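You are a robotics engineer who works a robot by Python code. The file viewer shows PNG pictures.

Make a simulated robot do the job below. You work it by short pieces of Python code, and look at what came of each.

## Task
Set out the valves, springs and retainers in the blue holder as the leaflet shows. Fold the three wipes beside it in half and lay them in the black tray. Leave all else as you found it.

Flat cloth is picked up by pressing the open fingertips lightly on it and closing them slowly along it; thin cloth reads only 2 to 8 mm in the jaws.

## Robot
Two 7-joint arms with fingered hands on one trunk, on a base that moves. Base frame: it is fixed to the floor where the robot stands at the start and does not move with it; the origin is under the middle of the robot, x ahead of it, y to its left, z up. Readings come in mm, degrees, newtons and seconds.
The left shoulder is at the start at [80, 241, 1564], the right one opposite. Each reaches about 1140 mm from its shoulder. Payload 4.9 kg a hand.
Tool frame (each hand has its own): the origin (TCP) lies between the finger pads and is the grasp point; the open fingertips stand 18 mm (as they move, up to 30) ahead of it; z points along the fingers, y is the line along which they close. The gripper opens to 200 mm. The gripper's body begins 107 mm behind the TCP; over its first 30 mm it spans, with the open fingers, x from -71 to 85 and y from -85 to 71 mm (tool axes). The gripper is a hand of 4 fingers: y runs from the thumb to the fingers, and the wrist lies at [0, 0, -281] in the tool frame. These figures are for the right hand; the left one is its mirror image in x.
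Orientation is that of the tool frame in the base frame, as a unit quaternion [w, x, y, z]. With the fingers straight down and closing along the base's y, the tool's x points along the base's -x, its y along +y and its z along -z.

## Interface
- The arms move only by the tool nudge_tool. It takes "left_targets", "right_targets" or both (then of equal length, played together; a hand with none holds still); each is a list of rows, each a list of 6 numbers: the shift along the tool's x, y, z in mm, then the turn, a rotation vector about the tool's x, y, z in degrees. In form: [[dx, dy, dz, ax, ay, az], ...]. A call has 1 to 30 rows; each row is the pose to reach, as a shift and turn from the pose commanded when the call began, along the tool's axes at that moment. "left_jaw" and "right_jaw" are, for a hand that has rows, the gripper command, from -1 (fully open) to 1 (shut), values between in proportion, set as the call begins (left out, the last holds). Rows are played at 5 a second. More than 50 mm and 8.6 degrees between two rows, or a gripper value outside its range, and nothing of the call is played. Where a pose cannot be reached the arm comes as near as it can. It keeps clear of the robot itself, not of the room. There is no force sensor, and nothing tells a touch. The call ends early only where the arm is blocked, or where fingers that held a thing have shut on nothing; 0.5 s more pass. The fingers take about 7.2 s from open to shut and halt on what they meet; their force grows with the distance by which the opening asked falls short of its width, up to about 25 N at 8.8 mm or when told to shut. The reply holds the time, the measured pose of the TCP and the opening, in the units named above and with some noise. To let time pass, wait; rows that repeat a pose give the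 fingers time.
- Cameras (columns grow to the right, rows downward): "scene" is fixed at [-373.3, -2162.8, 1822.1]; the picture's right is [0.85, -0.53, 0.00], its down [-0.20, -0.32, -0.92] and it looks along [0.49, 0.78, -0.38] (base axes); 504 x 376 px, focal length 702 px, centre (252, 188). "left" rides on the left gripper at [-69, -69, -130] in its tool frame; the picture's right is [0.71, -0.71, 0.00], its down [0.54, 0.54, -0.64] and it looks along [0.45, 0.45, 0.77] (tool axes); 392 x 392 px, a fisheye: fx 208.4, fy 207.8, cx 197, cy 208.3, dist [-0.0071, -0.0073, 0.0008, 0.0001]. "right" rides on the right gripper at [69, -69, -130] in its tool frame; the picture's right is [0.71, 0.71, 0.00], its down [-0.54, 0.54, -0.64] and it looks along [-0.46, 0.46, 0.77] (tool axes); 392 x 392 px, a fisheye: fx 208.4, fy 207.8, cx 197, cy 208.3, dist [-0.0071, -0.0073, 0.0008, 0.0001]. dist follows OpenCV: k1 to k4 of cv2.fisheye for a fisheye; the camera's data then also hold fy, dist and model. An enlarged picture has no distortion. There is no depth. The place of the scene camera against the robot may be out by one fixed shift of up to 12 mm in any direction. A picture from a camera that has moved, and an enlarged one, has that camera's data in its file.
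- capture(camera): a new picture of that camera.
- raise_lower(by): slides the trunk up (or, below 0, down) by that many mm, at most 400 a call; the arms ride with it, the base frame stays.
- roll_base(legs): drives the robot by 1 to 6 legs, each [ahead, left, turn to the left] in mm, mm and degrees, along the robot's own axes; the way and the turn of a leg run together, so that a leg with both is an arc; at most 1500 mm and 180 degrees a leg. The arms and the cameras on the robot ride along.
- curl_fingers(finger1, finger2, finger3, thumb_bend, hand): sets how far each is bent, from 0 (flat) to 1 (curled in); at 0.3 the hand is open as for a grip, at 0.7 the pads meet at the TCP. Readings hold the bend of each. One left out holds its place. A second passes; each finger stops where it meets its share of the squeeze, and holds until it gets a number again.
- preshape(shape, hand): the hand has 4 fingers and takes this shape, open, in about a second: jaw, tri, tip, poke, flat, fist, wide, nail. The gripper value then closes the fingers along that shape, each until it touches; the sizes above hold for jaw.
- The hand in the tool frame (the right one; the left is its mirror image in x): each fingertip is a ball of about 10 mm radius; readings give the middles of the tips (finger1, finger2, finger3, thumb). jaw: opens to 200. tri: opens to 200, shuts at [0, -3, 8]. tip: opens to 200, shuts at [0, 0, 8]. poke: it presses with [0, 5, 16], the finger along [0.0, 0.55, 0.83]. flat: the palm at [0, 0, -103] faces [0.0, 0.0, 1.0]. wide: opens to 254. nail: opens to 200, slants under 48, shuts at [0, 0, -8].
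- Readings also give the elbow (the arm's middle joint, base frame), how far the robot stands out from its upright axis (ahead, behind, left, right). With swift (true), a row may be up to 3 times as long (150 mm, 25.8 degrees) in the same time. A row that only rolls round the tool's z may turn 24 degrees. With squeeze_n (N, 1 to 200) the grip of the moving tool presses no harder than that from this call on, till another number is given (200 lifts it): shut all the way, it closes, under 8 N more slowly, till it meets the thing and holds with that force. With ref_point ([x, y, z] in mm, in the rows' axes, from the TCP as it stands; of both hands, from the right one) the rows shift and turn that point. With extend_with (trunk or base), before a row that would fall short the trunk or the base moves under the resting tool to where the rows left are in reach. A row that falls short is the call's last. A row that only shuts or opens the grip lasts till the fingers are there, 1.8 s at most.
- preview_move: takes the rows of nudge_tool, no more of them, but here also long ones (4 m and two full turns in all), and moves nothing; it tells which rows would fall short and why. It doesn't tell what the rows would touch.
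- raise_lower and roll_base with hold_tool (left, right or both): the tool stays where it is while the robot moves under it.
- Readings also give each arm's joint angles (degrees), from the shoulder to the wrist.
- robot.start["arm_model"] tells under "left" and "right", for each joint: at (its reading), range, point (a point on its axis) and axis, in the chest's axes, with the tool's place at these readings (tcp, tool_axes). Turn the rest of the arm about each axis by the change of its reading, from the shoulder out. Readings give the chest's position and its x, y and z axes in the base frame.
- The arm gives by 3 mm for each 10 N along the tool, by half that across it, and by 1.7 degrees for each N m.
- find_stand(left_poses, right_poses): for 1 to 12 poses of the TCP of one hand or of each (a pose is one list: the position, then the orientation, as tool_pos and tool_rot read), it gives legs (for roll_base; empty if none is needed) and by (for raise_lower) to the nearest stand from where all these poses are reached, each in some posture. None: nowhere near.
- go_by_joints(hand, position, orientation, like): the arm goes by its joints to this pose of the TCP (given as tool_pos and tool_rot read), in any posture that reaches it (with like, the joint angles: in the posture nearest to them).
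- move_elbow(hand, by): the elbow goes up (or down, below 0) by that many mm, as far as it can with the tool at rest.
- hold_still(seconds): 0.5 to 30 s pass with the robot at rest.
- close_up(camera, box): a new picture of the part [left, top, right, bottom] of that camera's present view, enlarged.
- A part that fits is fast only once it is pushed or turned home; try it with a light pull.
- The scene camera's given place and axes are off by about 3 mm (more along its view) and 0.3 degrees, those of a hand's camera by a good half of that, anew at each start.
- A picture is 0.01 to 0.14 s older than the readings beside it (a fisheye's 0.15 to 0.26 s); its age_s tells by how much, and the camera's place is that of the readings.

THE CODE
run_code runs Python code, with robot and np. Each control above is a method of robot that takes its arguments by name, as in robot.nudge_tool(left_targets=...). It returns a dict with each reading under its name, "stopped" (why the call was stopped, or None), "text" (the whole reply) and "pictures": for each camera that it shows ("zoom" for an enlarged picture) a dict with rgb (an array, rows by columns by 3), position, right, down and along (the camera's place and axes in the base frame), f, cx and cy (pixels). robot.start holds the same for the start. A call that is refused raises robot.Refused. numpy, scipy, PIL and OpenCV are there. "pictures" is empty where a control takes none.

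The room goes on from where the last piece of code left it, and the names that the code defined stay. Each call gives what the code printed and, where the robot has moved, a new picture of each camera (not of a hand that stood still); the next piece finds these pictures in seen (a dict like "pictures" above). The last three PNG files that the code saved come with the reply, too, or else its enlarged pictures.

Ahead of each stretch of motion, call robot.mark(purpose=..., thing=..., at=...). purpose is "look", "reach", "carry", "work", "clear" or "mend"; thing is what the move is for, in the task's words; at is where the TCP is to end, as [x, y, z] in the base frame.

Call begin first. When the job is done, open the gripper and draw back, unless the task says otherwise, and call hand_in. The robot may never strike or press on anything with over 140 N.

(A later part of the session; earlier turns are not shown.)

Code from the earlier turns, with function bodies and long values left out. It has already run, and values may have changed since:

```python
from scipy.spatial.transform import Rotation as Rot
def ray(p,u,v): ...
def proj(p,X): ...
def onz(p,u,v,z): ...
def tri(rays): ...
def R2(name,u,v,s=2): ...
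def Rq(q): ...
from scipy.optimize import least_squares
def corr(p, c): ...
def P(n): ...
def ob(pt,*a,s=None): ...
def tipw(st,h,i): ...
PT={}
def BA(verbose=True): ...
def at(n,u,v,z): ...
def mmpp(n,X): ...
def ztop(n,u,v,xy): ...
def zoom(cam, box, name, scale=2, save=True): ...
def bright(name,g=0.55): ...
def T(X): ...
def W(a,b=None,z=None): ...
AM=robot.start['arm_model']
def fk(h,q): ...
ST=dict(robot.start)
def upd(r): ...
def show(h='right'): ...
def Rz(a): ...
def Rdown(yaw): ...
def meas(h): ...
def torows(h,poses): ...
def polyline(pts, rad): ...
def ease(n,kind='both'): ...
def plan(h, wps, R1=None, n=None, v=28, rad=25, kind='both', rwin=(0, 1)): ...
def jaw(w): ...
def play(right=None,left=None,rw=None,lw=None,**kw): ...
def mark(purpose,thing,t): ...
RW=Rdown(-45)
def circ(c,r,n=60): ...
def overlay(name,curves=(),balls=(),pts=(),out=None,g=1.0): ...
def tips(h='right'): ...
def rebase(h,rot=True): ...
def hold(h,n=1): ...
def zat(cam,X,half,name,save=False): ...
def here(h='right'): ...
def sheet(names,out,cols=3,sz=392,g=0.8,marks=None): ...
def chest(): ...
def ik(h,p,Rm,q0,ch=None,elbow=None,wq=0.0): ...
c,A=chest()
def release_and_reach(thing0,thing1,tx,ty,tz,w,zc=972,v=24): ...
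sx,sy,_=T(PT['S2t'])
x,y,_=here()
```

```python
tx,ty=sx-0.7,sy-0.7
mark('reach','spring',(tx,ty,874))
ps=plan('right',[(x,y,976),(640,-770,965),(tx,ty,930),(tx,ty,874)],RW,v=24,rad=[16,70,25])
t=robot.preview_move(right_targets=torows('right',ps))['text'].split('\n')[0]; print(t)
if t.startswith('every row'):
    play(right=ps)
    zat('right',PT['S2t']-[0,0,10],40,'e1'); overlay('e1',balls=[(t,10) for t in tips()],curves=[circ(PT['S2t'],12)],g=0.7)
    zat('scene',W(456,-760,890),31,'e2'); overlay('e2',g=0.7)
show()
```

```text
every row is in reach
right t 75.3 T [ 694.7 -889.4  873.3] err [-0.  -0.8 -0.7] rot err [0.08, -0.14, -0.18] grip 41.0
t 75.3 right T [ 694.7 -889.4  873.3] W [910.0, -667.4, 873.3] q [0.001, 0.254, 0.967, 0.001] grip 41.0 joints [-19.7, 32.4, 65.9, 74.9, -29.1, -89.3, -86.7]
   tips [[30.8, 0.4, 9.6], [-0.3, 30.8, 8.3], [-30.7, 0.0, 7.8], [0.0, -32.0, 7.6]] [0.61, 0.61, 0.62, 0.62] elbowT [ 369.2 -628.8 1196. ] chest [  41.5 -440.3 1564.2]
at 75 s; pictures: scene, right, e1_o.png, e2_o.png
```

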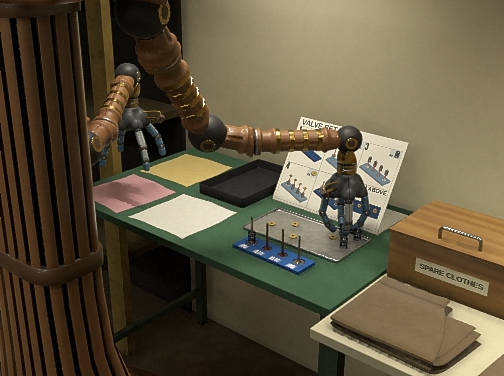

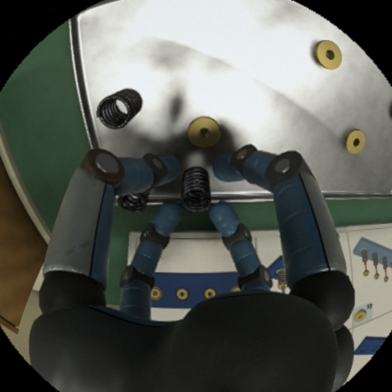

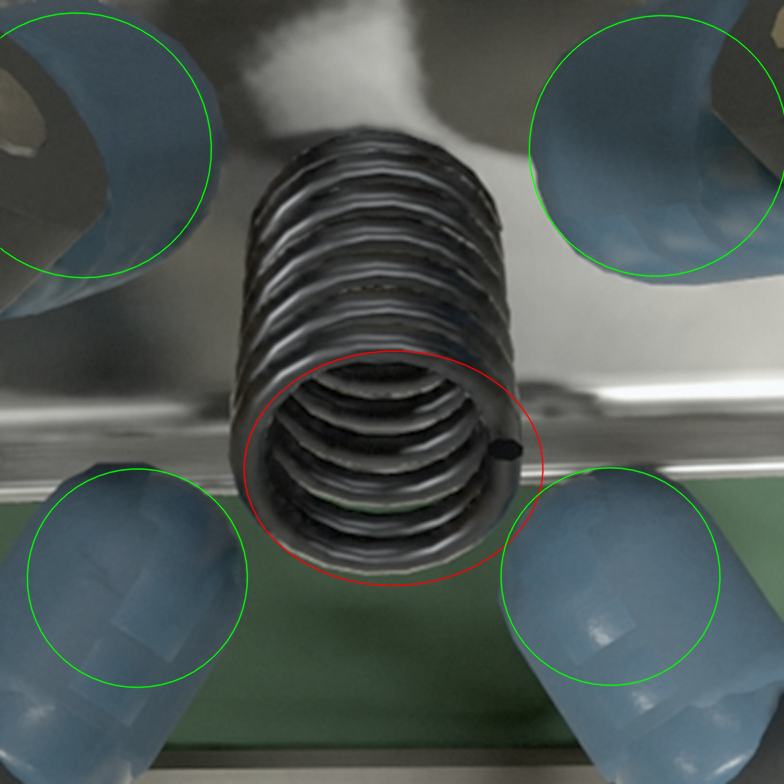

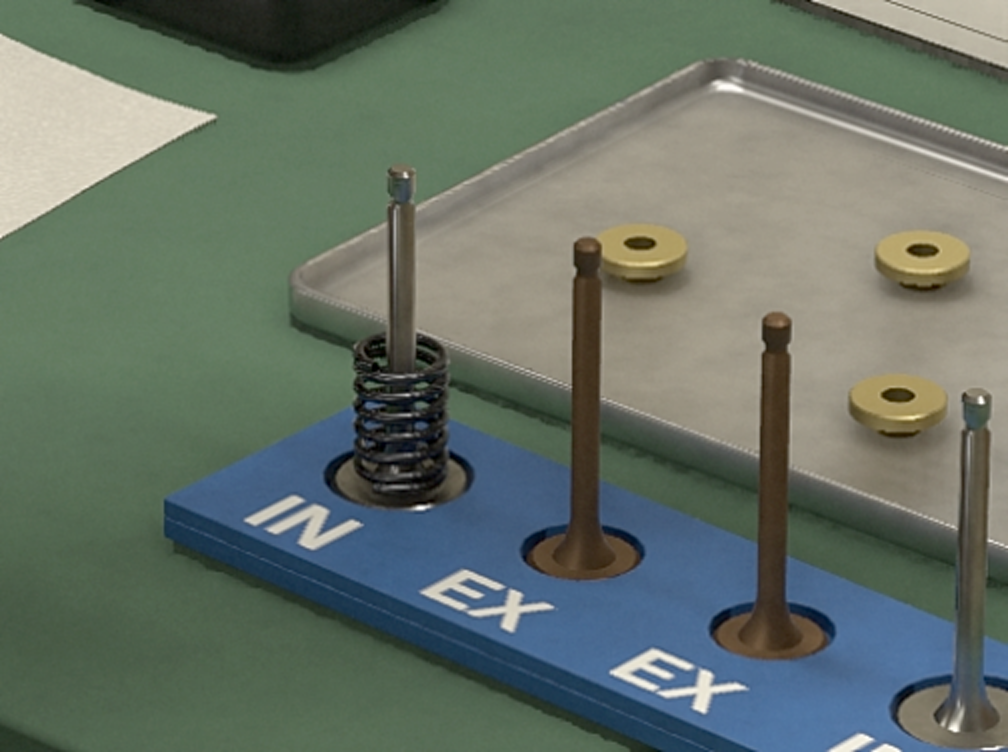

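```python
def carry_spring(tx,ty):
    play(right=hold('right',2),rw=0,squeeze_n=8)
    if not 15<ST['right_grip_width']<28: print('bad grip'); return
    x,y,_=here()
    mark('carry','spring',(tx,ty,879))
    f=(540-x)/(tx-x)
    ps=plan('right',[(x,y,928),(x+f*(tx-x),y+f*(ty-y),986),(tx,ty,986),(tx,ty,971)],RW,v=22,rad=[22,40,12])
    t=robot.preview_move(right_targets=torows('right',ps))['text'].split('\n')[0]; print(t)
    if not t.startswith('every row'): return
    play(right=ps)
    X=W(tx,ty,940)
    zat('right',X,38,'d1'); overlay('d1',g=0.7)
    zat('scene',X,31,'d2'); overlay('d2',g=0.7)
for k in ['r4','S4t']: zat('right',PT[k],33,'i_'+k)
carry_spring(455,-787)
show()
```

```text
right t 76.9 T [ 694.4 -888.4  873.9] err [-0.3  0.1 -0.1] rot err [0.08, -0.14, -0.18] grip 18.3
every row is in reach
right t 80.6 T [ 454.7 -786.   971.5] err [-0.3  1.   0.5] rot err [0.08, -0.14, -0.18] grip 19.0
t 80.6 right T [ 454.7 -786.   971.5] W [651.0, -633.1, 971.5] q [0.001, 0.254, 0.967, 0.001] grip 19.0 joints [-82.5, 29.1, 120.9, 125.5, -25.8, -107.5, -94.8]
   tips [[19.2, 0.1, 7.9], [-0.7, 18.5, 8.1], [-18.7, -1.0, 7.7], [-0.3, -19.5, 8.0]] [0.67, 0.67, 0.66, 0.66] elbowT [ 177.6 -486.5 1163. ] chest [  39.8 -439.6 1564.3]
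at 81 s; pictures: scene, right, d1_o.png, d2_o.png
```

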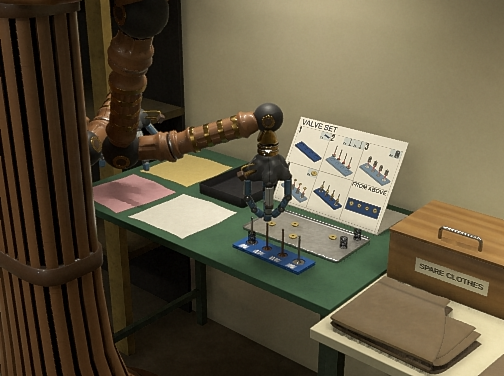

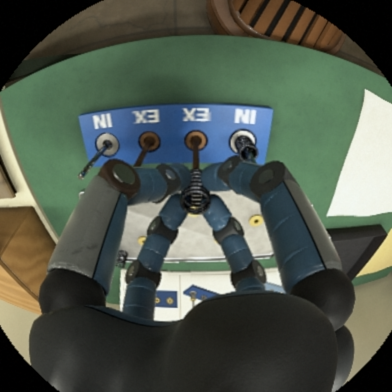

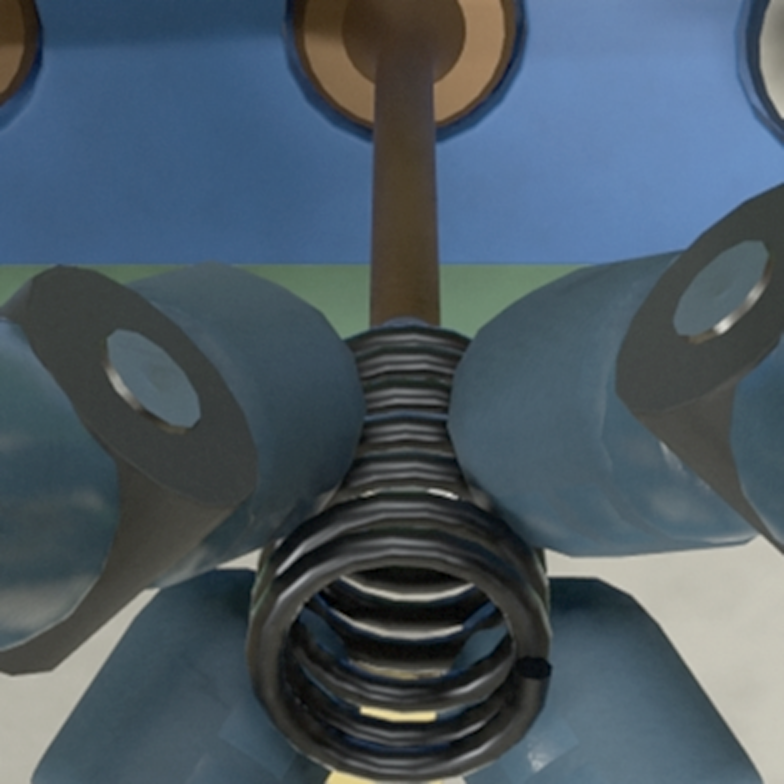

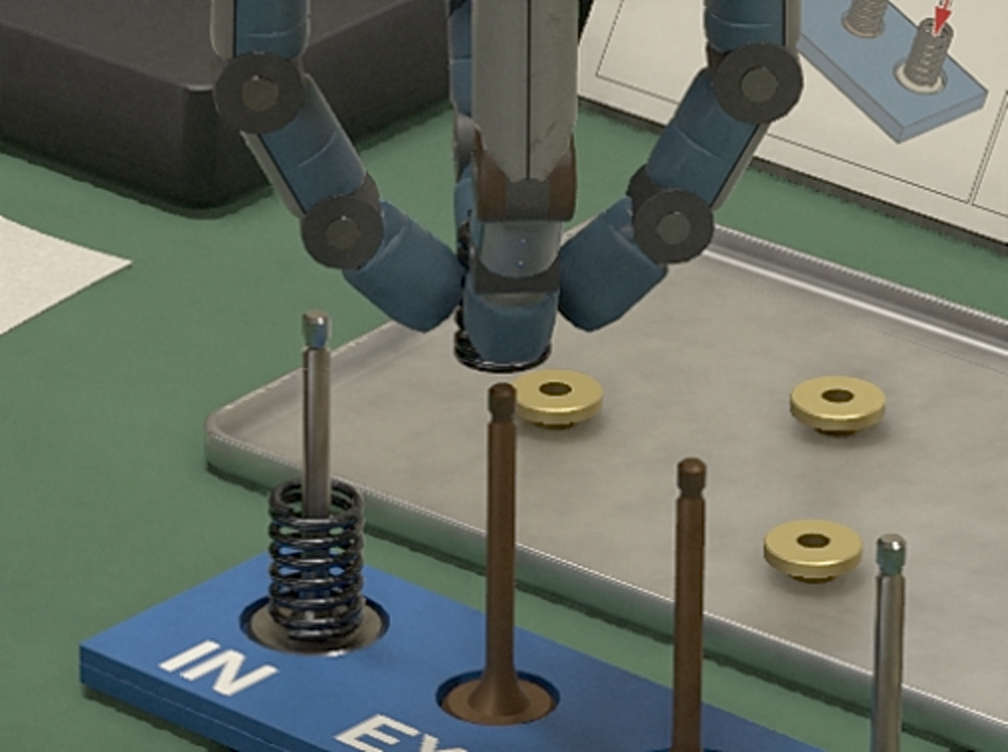

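```python
def lower(tx,ty,z,zm=965,v=12):
    ps=plan('right',[(tx,ty,zm),(tx,ty,z)],RW,v=v,rad=4)
    t=robot.preview_move(right_targets=torows('right',ps))['text'].split('\n')[0]; print(t)
    if not t.startswith('every row'): return
    play(right=ps)
    X=W(tx,ty,875)
    zat('right',X,38,'d3'); overlay('d3',g=0.7)
    zat('scene',X,31,'d4'); overlay('d4',g=0.7)
lower(455,-787,879.3)
show()
```

```text
every row is in reach
right t 82.6 T [ 455.1 -785.9  879.3] err [0.1 1.1 0. ] rot err [-0.0, 0.0, -0.18] grip 20.2
t 82.6 right T [ 455.1 -785.9  879.3] W [651.3, -632.9, 879.3] q [0.0, 0.254, 0.967, 0.0] grip 20.2 joints [-94.0, 24.5, 131.3, 114.6, -18.2, -97.3, -87.0]
   tips [[19.2, 0.1, 7.9], [-0.7, 18.5, 8.1], [-18.7, -1.0, 7.7], [0.2, -19.2, 7.4]] [0.67, 0.66, 0.66, 0.66] elbowT [ 136.9 -516.6 1147. ] chest [  39.7 -439.5 1564.5]
at 83 s; pictures: scene, right, d3_o.png, d4_o.png
```

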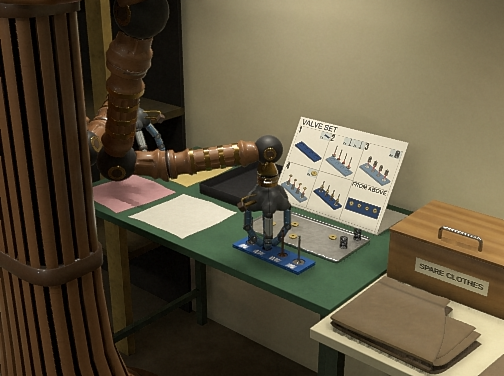

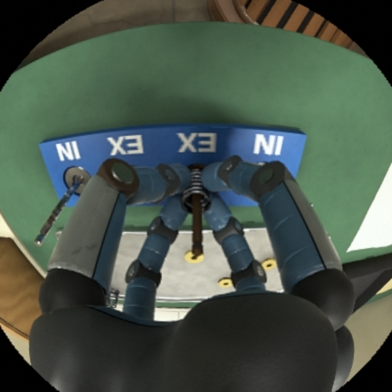

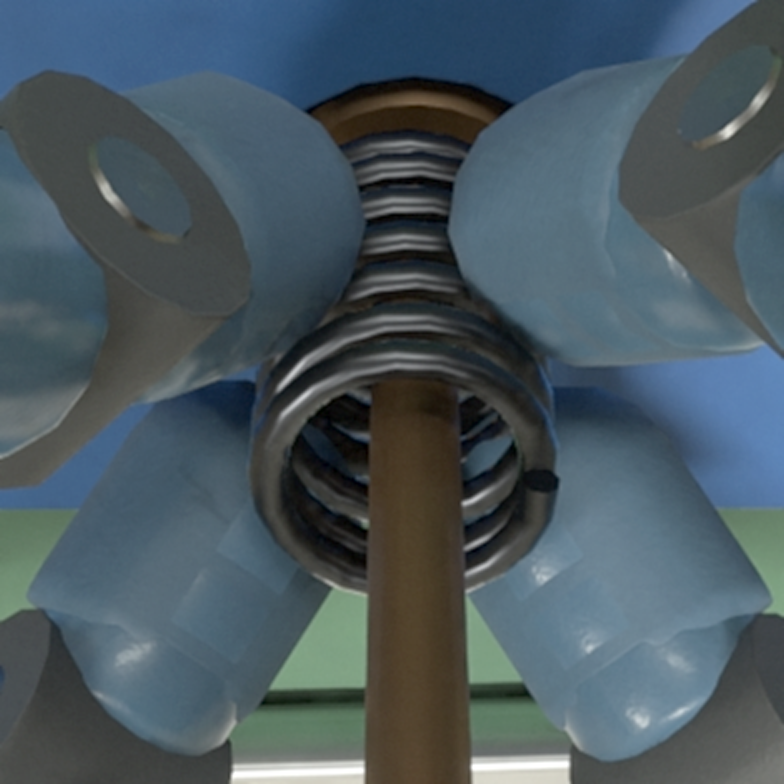

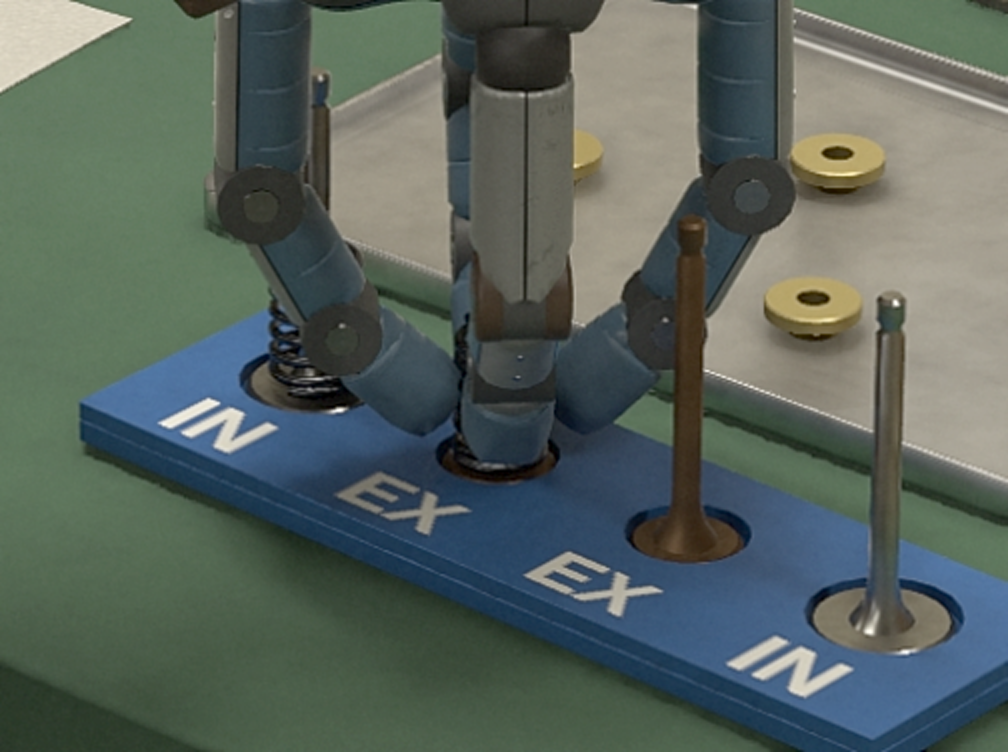

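```python
def release_and_reach(thing0,thing1,tx,ty,tz,w,zc=972,v=24,w0=None):
    mark('clear',thing0,here())
    play(right=hold('right',1),rw=w0 or w)
    x,y,_=here(); f=(560-x)/(tx-x) if tx>620 else 0.7
    for bend in (0,20,45,70,-30):
        ps=plan('right',[(x,y,zc+4),(x+f*(tx-x),y+f*(ty-y)+bend,zc),(tx,ty,tz+55),(tx,ty,tz)],RW,v=v,rad=[16,50,22])
        t=robot.preview_move(right_targets=torows('right',ps))['text'].split('\n')[0]
        if t.startswith('every row'):
            mark('reach',thing1,(tx,ty,tz)); play(right=ps,rw=w if w0 else None); return True
        print(bend,t)
sx,sy,_=T(PT['S3t'])
release_and_reach('spring','spring',sx-0.7,sy-1.2,874,42)
zat('right',PT['S3t']-[0,0,10],40,'e1'); overlay('e1',balls=[(t,10) for t in tips()],curves=[circ(PT['S3t'],12)],g=0.7)
zat('scene',W(456,-800,890),31,'e2'); overlay('e2',g=0.7)
show()
```

```text
right t 84.5 T [ 455.3 -786.8  878.9] err [ 0.3  0.2 -0.4] rot err [-0.03, -0.11, -0.18] grip 41.3
right t 89.0 T [ 695.1 -942.3  873.3] err [-0.3 -0.8 -0.7] rot err [0.08, -0.14, -0.18] grip 41.4
t 89.0 right T [ 695.1 -942.3  873.3] W [924.8, -718.2, 873.3] q [0.001, 0.254, 0.967, 0.001] grip 41.4 joints [-13.7, 37.7, 70.3, 70.4, -35.0, -85.7, -93.7]
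   tips [[30.9, -0.3, 7.9], [-0.2, 30.7, 8.1], [-29.3, -1.2, 8.6], [0.1, -30.6, 8.1]] [0.62, 0.62, 0.62, 0.62] elbowT [ 403.  -648.8 1220. ] chest [  41.7 -440.6 1564.8]
at 89 s; pictures: scene, right, e1_o.png, e2_o.png
```

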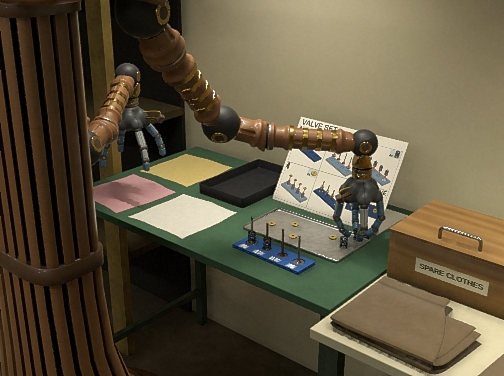

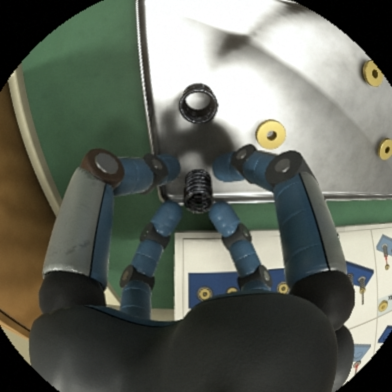

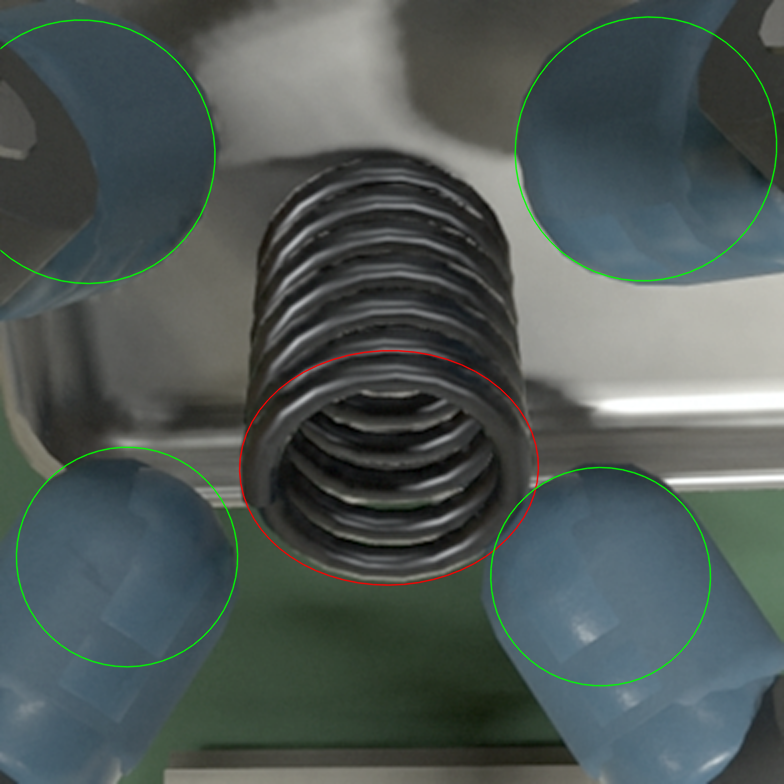

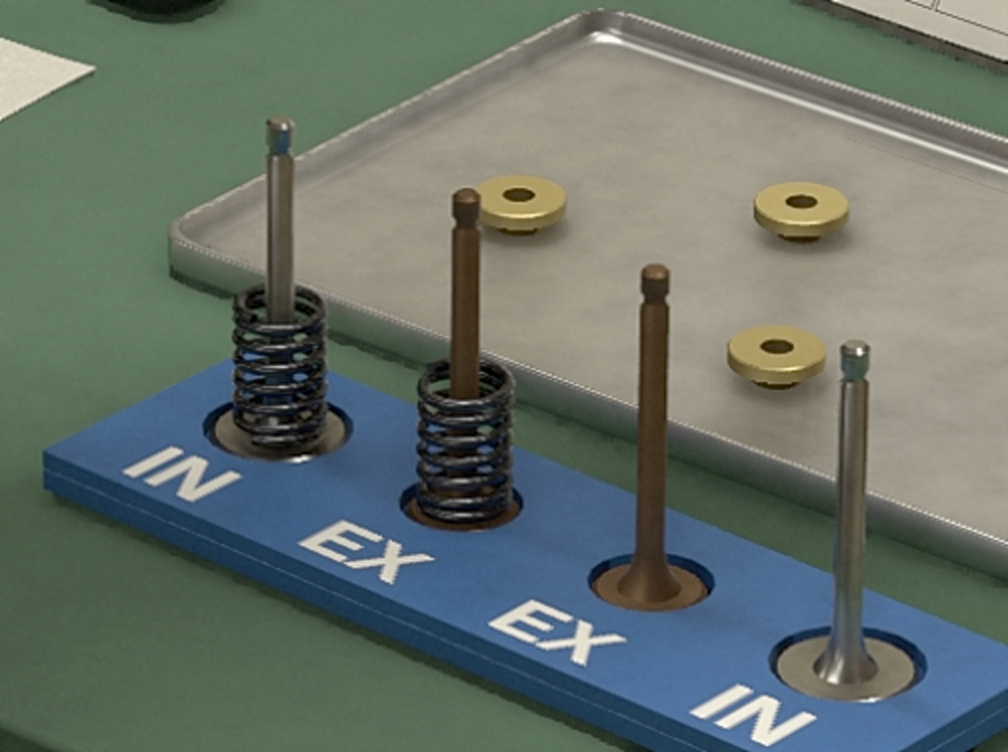

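```python
def carry_spring(tx,ty,d=(0,0)):
    x,y,z=here()
    play(right=[(W(x+d[0],y+d[1],z),RW)]*2,rw=0,squeeze_n=8)
    if not 15<ST['right_grip_width']<28: print('bad grip'); return
    x,y,_=here()
    mark('carry','spring',(tx,ty,879))
    f=(540-x)/(tx-x)
    ps=plan('right',[(x,y,928),(x+f*(tx-x),y+f*(ty-y),986),(tx,ty,986),(tx,ty,971)],RW,v=22,rad=[22,40,12])
    t=robot.preview_move(right_targets=torows('right',ps))['text'].split('\n')[0]; print(t)
    if not t.startswith('every row'): return
    play(right=ps)
    X=W(tx,ty,940)
    zat('right',X,38,'d1'); overlay('d1',g=0.7)
    zat('scene',X,31,'d2'); overlay('d2',g=0.7)
for k in ['r4','S4t']: zat('right',PT[k],33,'j_'+k)
carry_spring(454.5,-846.5,(1,1.3))
show()
```

```text
right t 89.9 T [ 695.6 -941.   873.9] err [-0.8 -0.8 -0.1] rot err [0.08, -0.14, -0.18] grip 20.5
every row is in reach
right t 93.3 T [ 454.1 -845.5  971.1] err [-0.4  1.   0.1] rot err [0.11, -0.03, -0.18] grip 20.2
t 93.3 right T [ 454.1 -845.5  971.1] W [666.6, -690.5, 971.1] q [0.0, 0.254, 0.967, 0.001] grip 20.2 joints [-61.8, 35.7, 115.0, 122.9, -32.8, -103.4, -111.2]
   tips [[19.4, 0.6, 8.4], [-1.4, 18.9, 8.4], [-18.6, 0.0, 9.2], [0.6, -18.6, 7.0]] [0.66, 0.66, 0.66, 0.65] elbowT [ 265.9 -479.2 1191. ] chest [  40.3 -439.5 1563.9]
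at 93 s; pictures: scene, right, d1_o.png, d2_o.png
```

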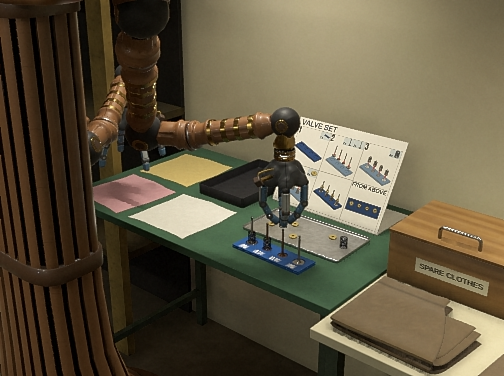

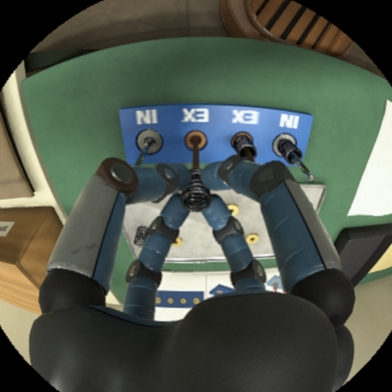

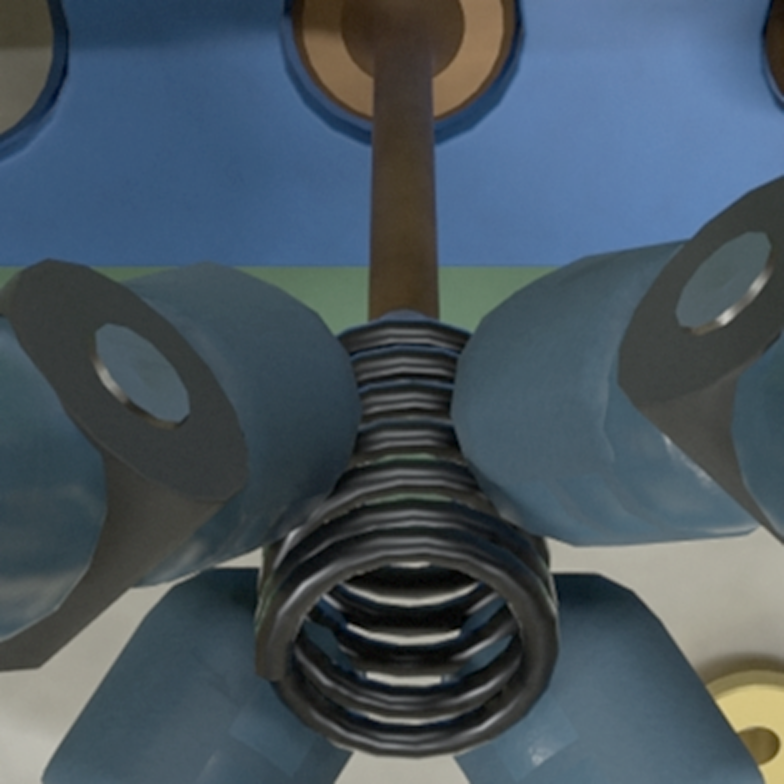

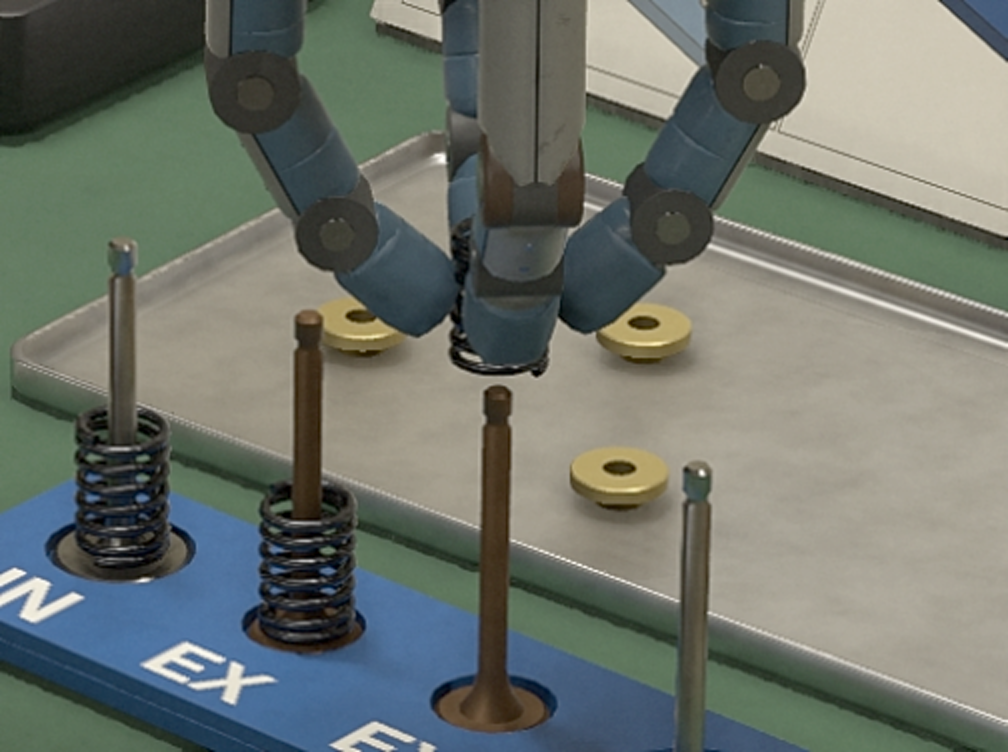

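```python
lower(454.0,-846.7,880.5)
show()
```

```text
every row is in reach
right t 96.0 T [ 454.5 -846.1  880.2] err [ 0.5  0.6 -0.3] rot err [-0.03, -0.11, -0.18] grip 20.7
t 96.0 right T [ 454.5 -846.1  880.2] W [667.1, -691.0, 880.2] q [0.001, 0.254, 0.967, 0.0] grip 20.7 joints [-63.9, 34.6, 121.8, 112.3, -28.7, -91.9, -108.9]
   tips [[18.9, -1.1, 7.7], [0.6, 18.5, 8.3], [-18.1, 0.3, 7.5], [-0.2, -20.5, 7.1]] [0.66, 0.67, 0.67, 0.65] elbowT [ 252.5 -482.7 1184. ] chest [  40.1 -439.4 1563.9]
at 96 s; pictures: scene, right, d3_o.png, d4_o.png
```

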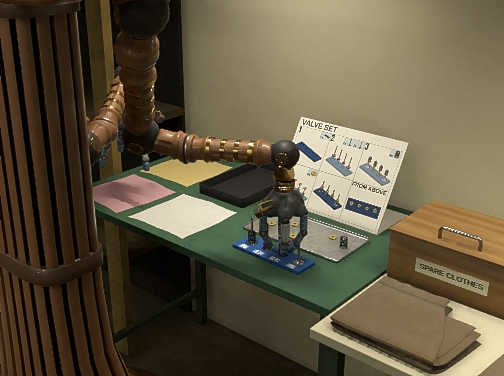

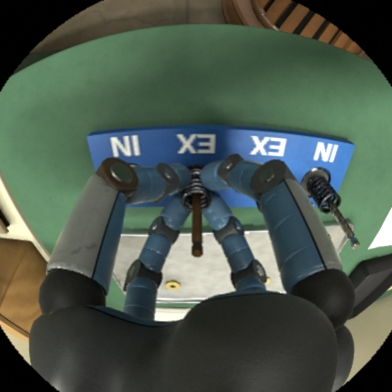

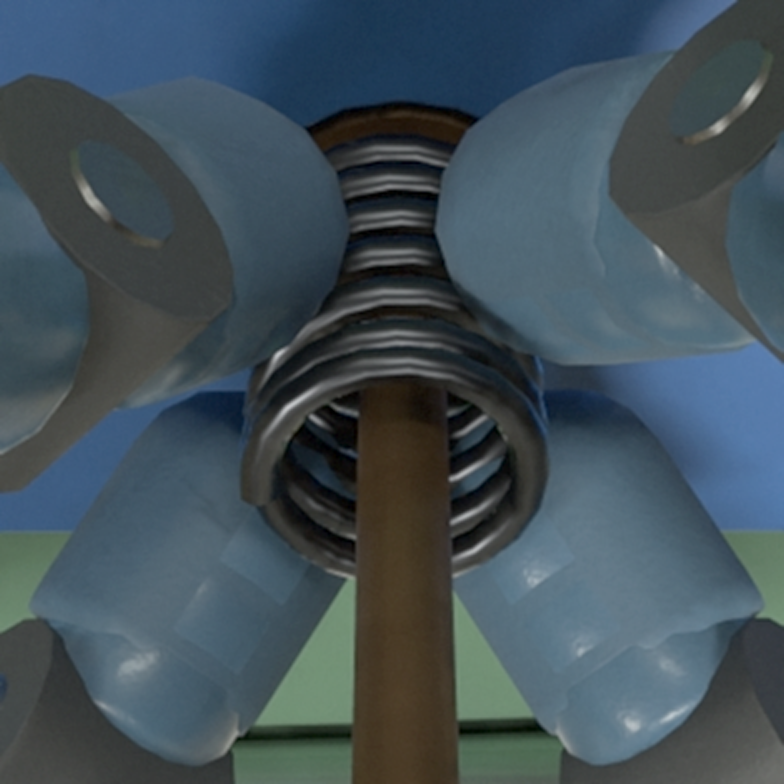

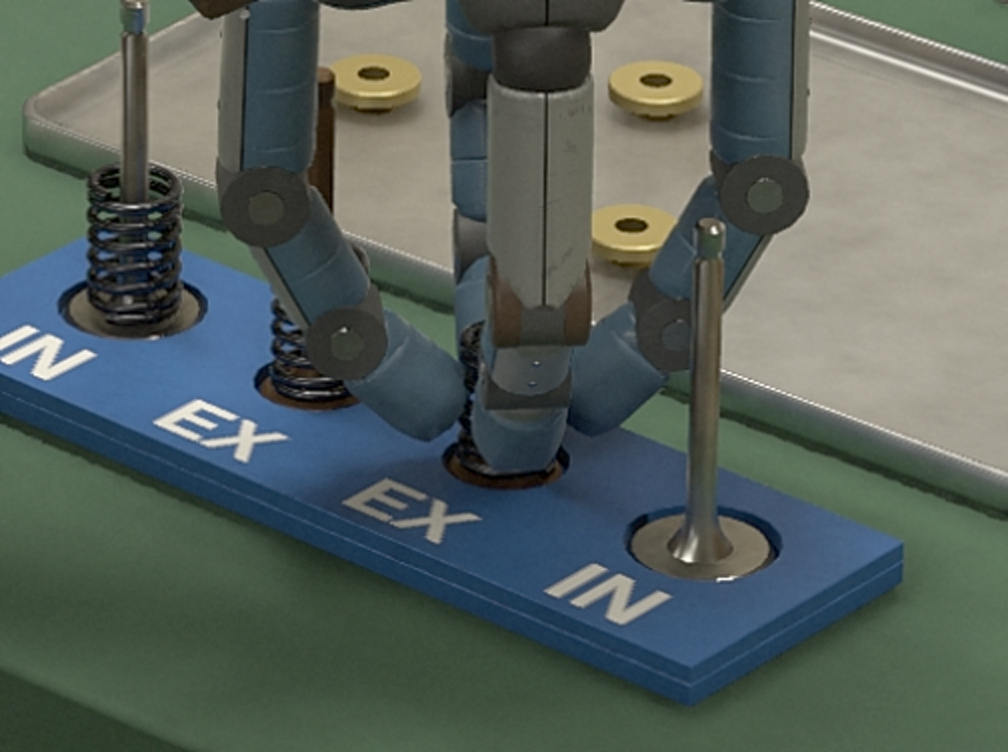

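```python
sx,sy,_=T(PT['S4t'])
release_and_reach('spring','spring',sx,sy-0.5,874,42)
zat('right',PT['S4t']-[0,0,10],40,'e1'); overlay('e1',balls=[(t,10) for t in tips()],curves=[circ(PT['S4t'],12)],g=0.7)
zat('scene',W(456,-800,890),31,'e2'); overlay('e2',g=0.7)
show()
```

```text
right t 97.3 T [ 454.  -846.3  880.4] err [ 0.   0.4 -0.1] rot err [-0.03, -0.11, -0.18] grip 42.0
right t 100.8 T [ 623.7 -942.1  873.4] err [-0.1 -1.2 -0.6] rot err [0.08, -0.14, -0.18] grip 42.1
t 100.8 right T [ 623.7 -942.1  873.4] W [856.0, -737.4, 873.4] q [0.001, 0.254, 0.967, 0.001] grip 42.1 joints [-23.9, 35.8, 84.2, 83.3, -35.4, -87.7, -102.0]
   tips [[30.7, 0.2, 7.8], [-0.7, 30.9, 7.8], [-31.2, 0.1, 7.8], [-0.1, -30.0, 7.6]] [0.61, 0.62, 0.62, 0.61] elbowT [ 375.9 -608.8 1205. ] chest [  41.4 -440.4 1565.1]
at 101 s; pictures: scene, right, e1_o.png, e2_o.png
```

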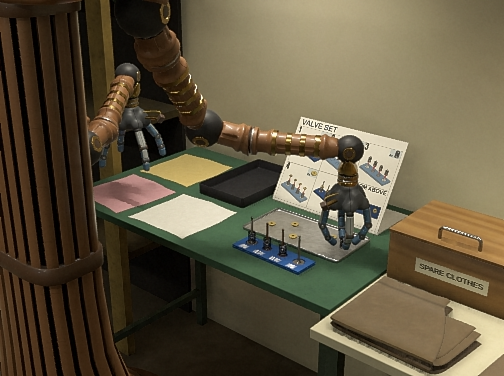

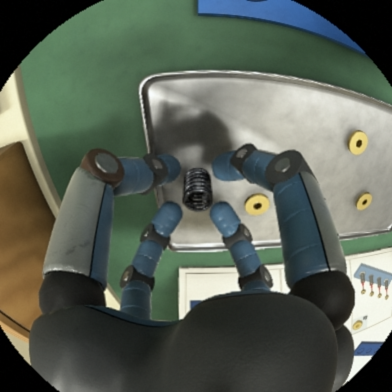

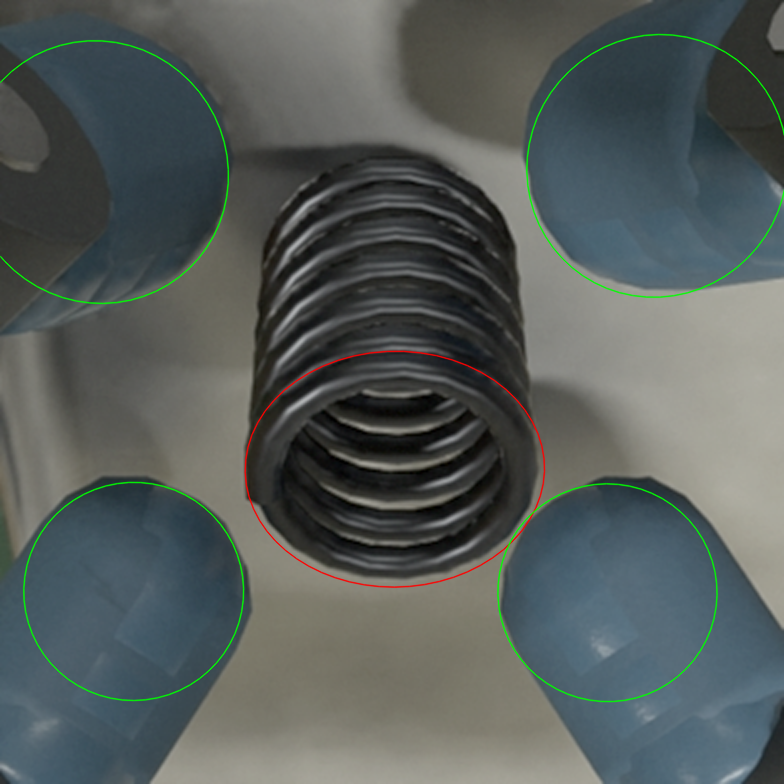

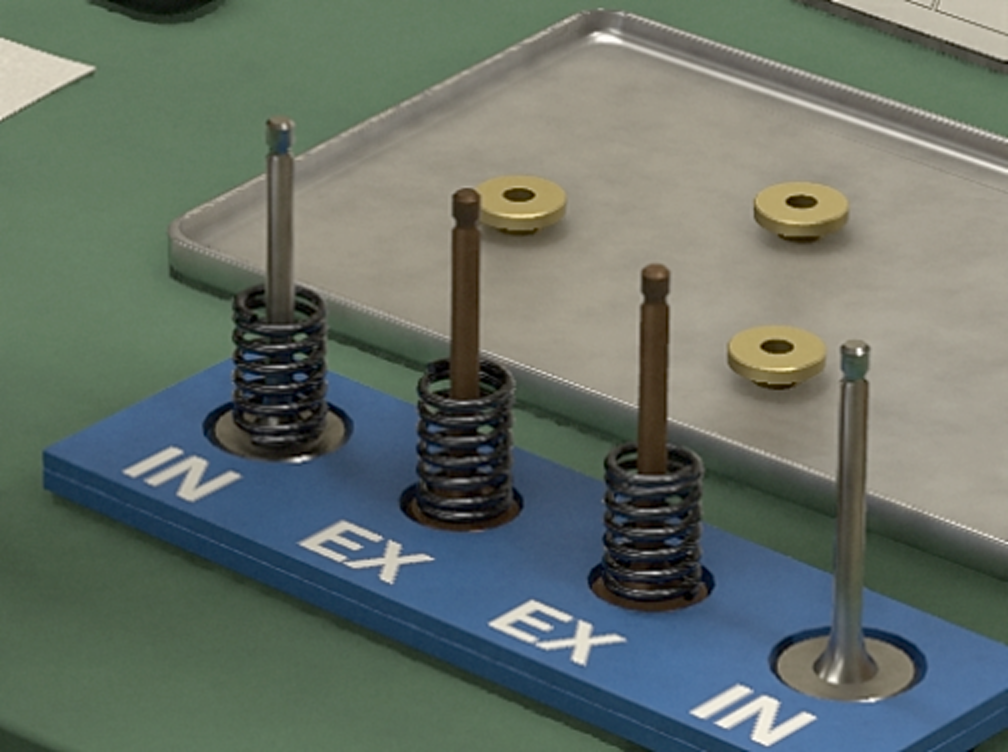

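```python
carry_spring(454.0,-906.3,(0,0.8))
show()
```

```text
right t 102.5 T [ 623.7 -941.1  873. ] err [-0.1 -1.  -1. ] rot err [0.08, -0.14, -0.18] grip 18.9
every row is in reach
right t 105.4 T [ 454.3 -906.   970.5] err [ 0.3  0.3 -0.5] rot err [-0.03, -0.11, -0.18] grip 18.7
t 105.4 right T [ 454.3 -906.   970.5] W [683.2, -748.7, 970.5] q [0.001, 0.254, 0.967, 0.0] grip 18.7 joints [-47.3, 37.1, 109.7, 119.0, -35.3, -101.9, -119.8]
   tips [[19.2, -0.3, 7.6], [-0.2, 18.6, 8.1], [-19.0, -0.2, 7.6], [0.3, -19.6, 7.7]] [0.66, 0.66, 0.67, 0.66] elbowT [ 320.2 -515.2 1200. ] chest [  40.7 -439.9 1564.6]
at 105 s; pictures: scene, right, d1_o.png, d2_o.png
```

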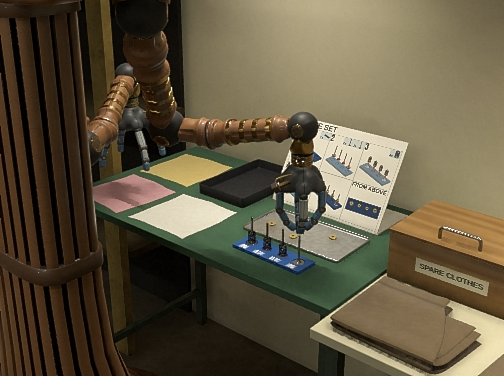

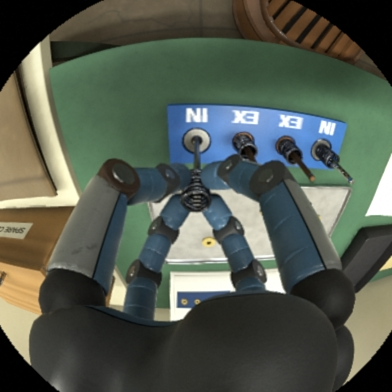

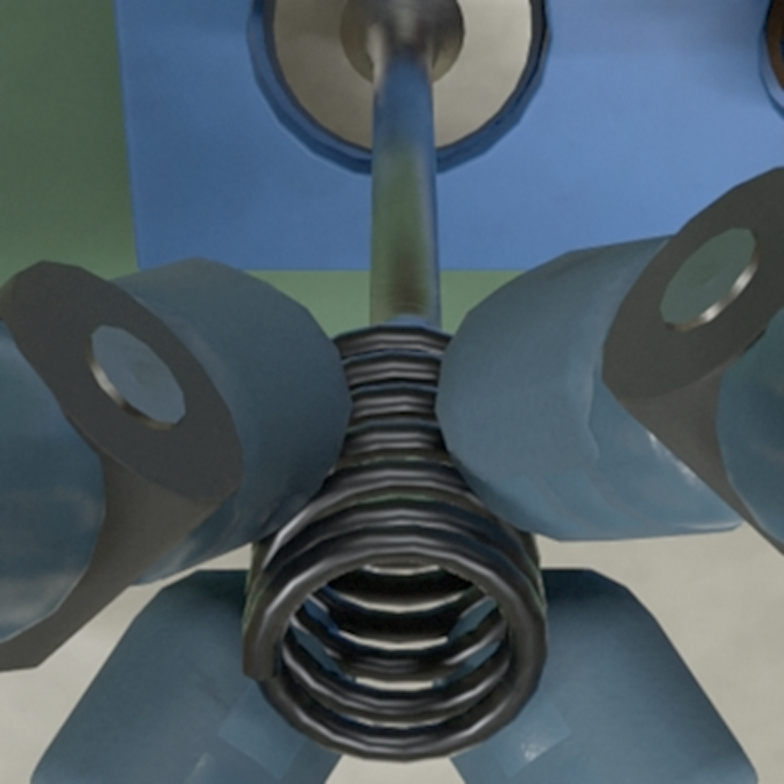

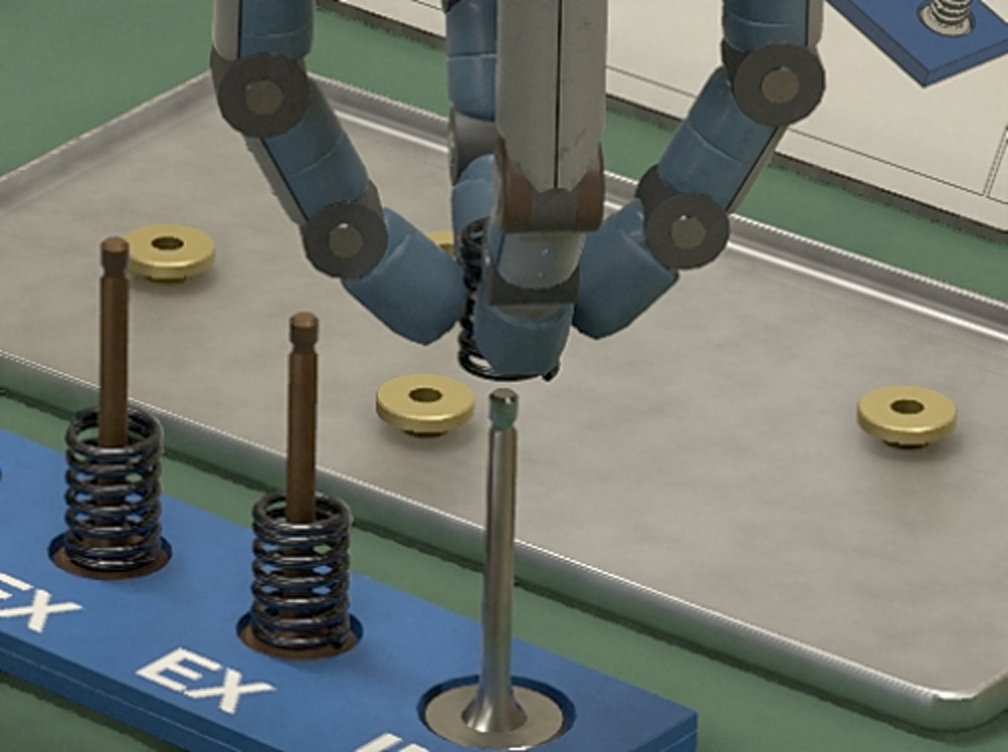

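```python
lower(453.7,-905.3,880.3)
show()
```

```text
every row is in reach
right t 107.3 T [ 454.  -905.2  879.7] err [ 0.3  0.1 -0.6] rot err [0.0, 0.0, -0.18] grip 20.1
t 107.3 right T [ 454.  -905.2  879.7] W [682.7, -748.0, 879.7] q [0.0, 0.254, 0.967, 0.0] grip 20.1 joints [-49.4, 35.4, 116.3, 108.7, -31.1, -91.0, -117.0]
   tips [[19.2, -0.3, 7.6], [0.1, 18.2, 7.9], [-18.0, -0.2, 8.3], [0.2, -19.3, 7.2]] [0.66, 0.67, 0.67, 0.65] elbowT [ 303.8 -517.9 1189. ] chest [  40.4 -439.9 1564.6]
at 107 s; pictures: scene, right, d3_o.png, d4_o.png
```

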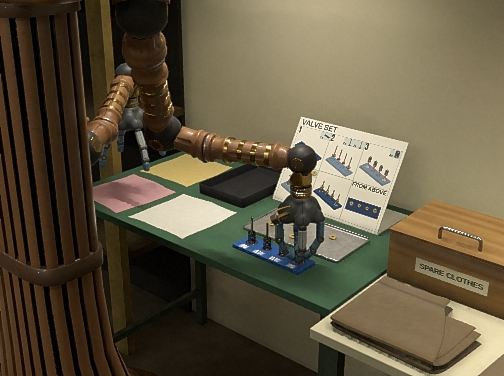

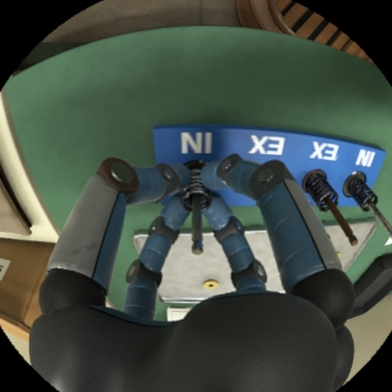

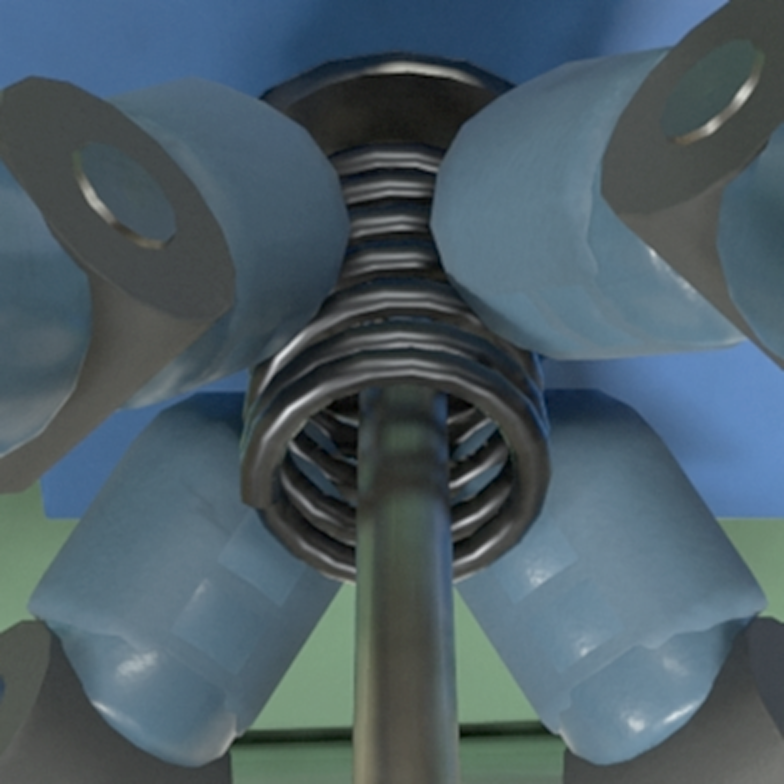

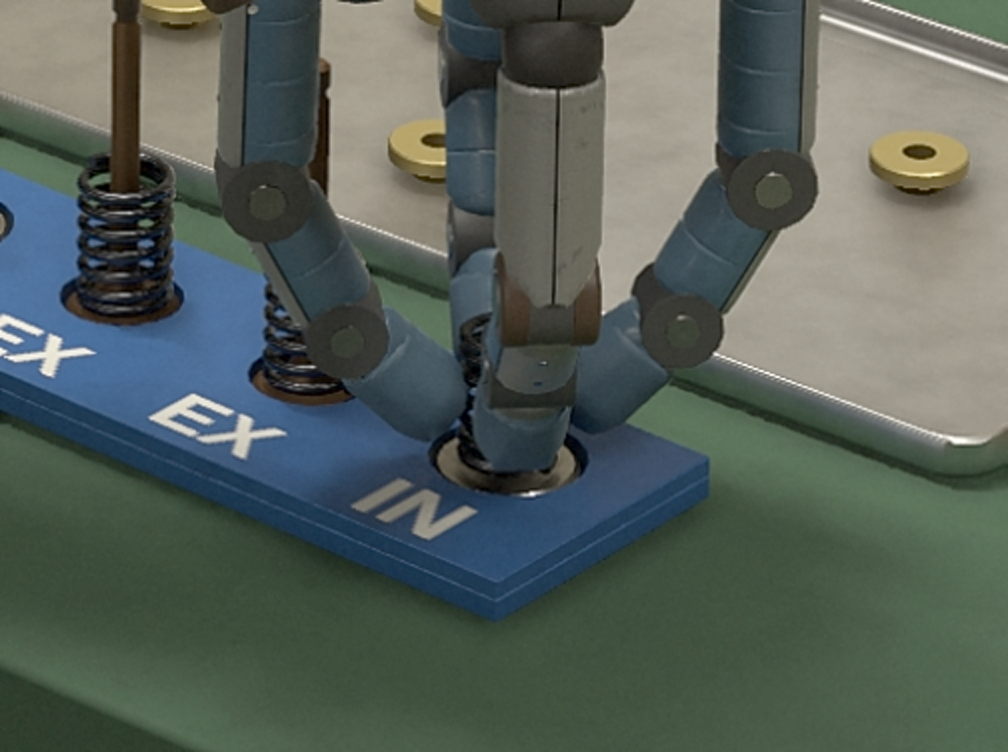

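```python
sx,sy,_=T(PT['r4'])
release_and_reach('spring','retainer',sx-0.3,sy-0.3,863,40)
zat('right',PT['r4'],40,'e1'); overlay('e1',balls=[(t,10) for t in tips()],curves=[circ(PT['r4'],12.5)],g=0.7)
zat('scene',PT['r4'],31,'e2'); overlay('e2',balls=[(t,10) for t in tips()],g=0.7)
zat('scene',W(456,-815,890),31,'e3'); overlay('e3',g=0.7)
show()
```

```text
right t 108.5 T [ 454.2 -905.2  880.1] err [ 0.5  0.1 -0.2] rot err [-0.03, -0.11, -0.18] grip 40.4
right t 111.8 T [ 650.2 -883.2  863. ] err [ 0.5 -0.3  0. ] rot err [0.0, 0.0, -0.18] grip 40.8
t 111.8 right T [ 650.2 -883.2  863. ] W [865.5, -673.6, 863.0] q [0.0, 0.254, 0.967, 0.0] grip 40.8 joints [-30.3, 41.2, 91.5, 81.9, -41.4, -82.7, -100.0]
   tips [[30.1, -0.5, 8.4], [0.0, 29.9, 7.8], [-30.4, 0.3, 7.9], [0.7, -29.2, 8.1]] [0.62, 0.62, 0.62, 0.62] elbowT [ 391.2 -565.4 1228. ] chest [  41.7 -439.9 1565.1]
at 112 s; pictures: scene, right, e1_o.png, e2_o.png, e3_o.png
```

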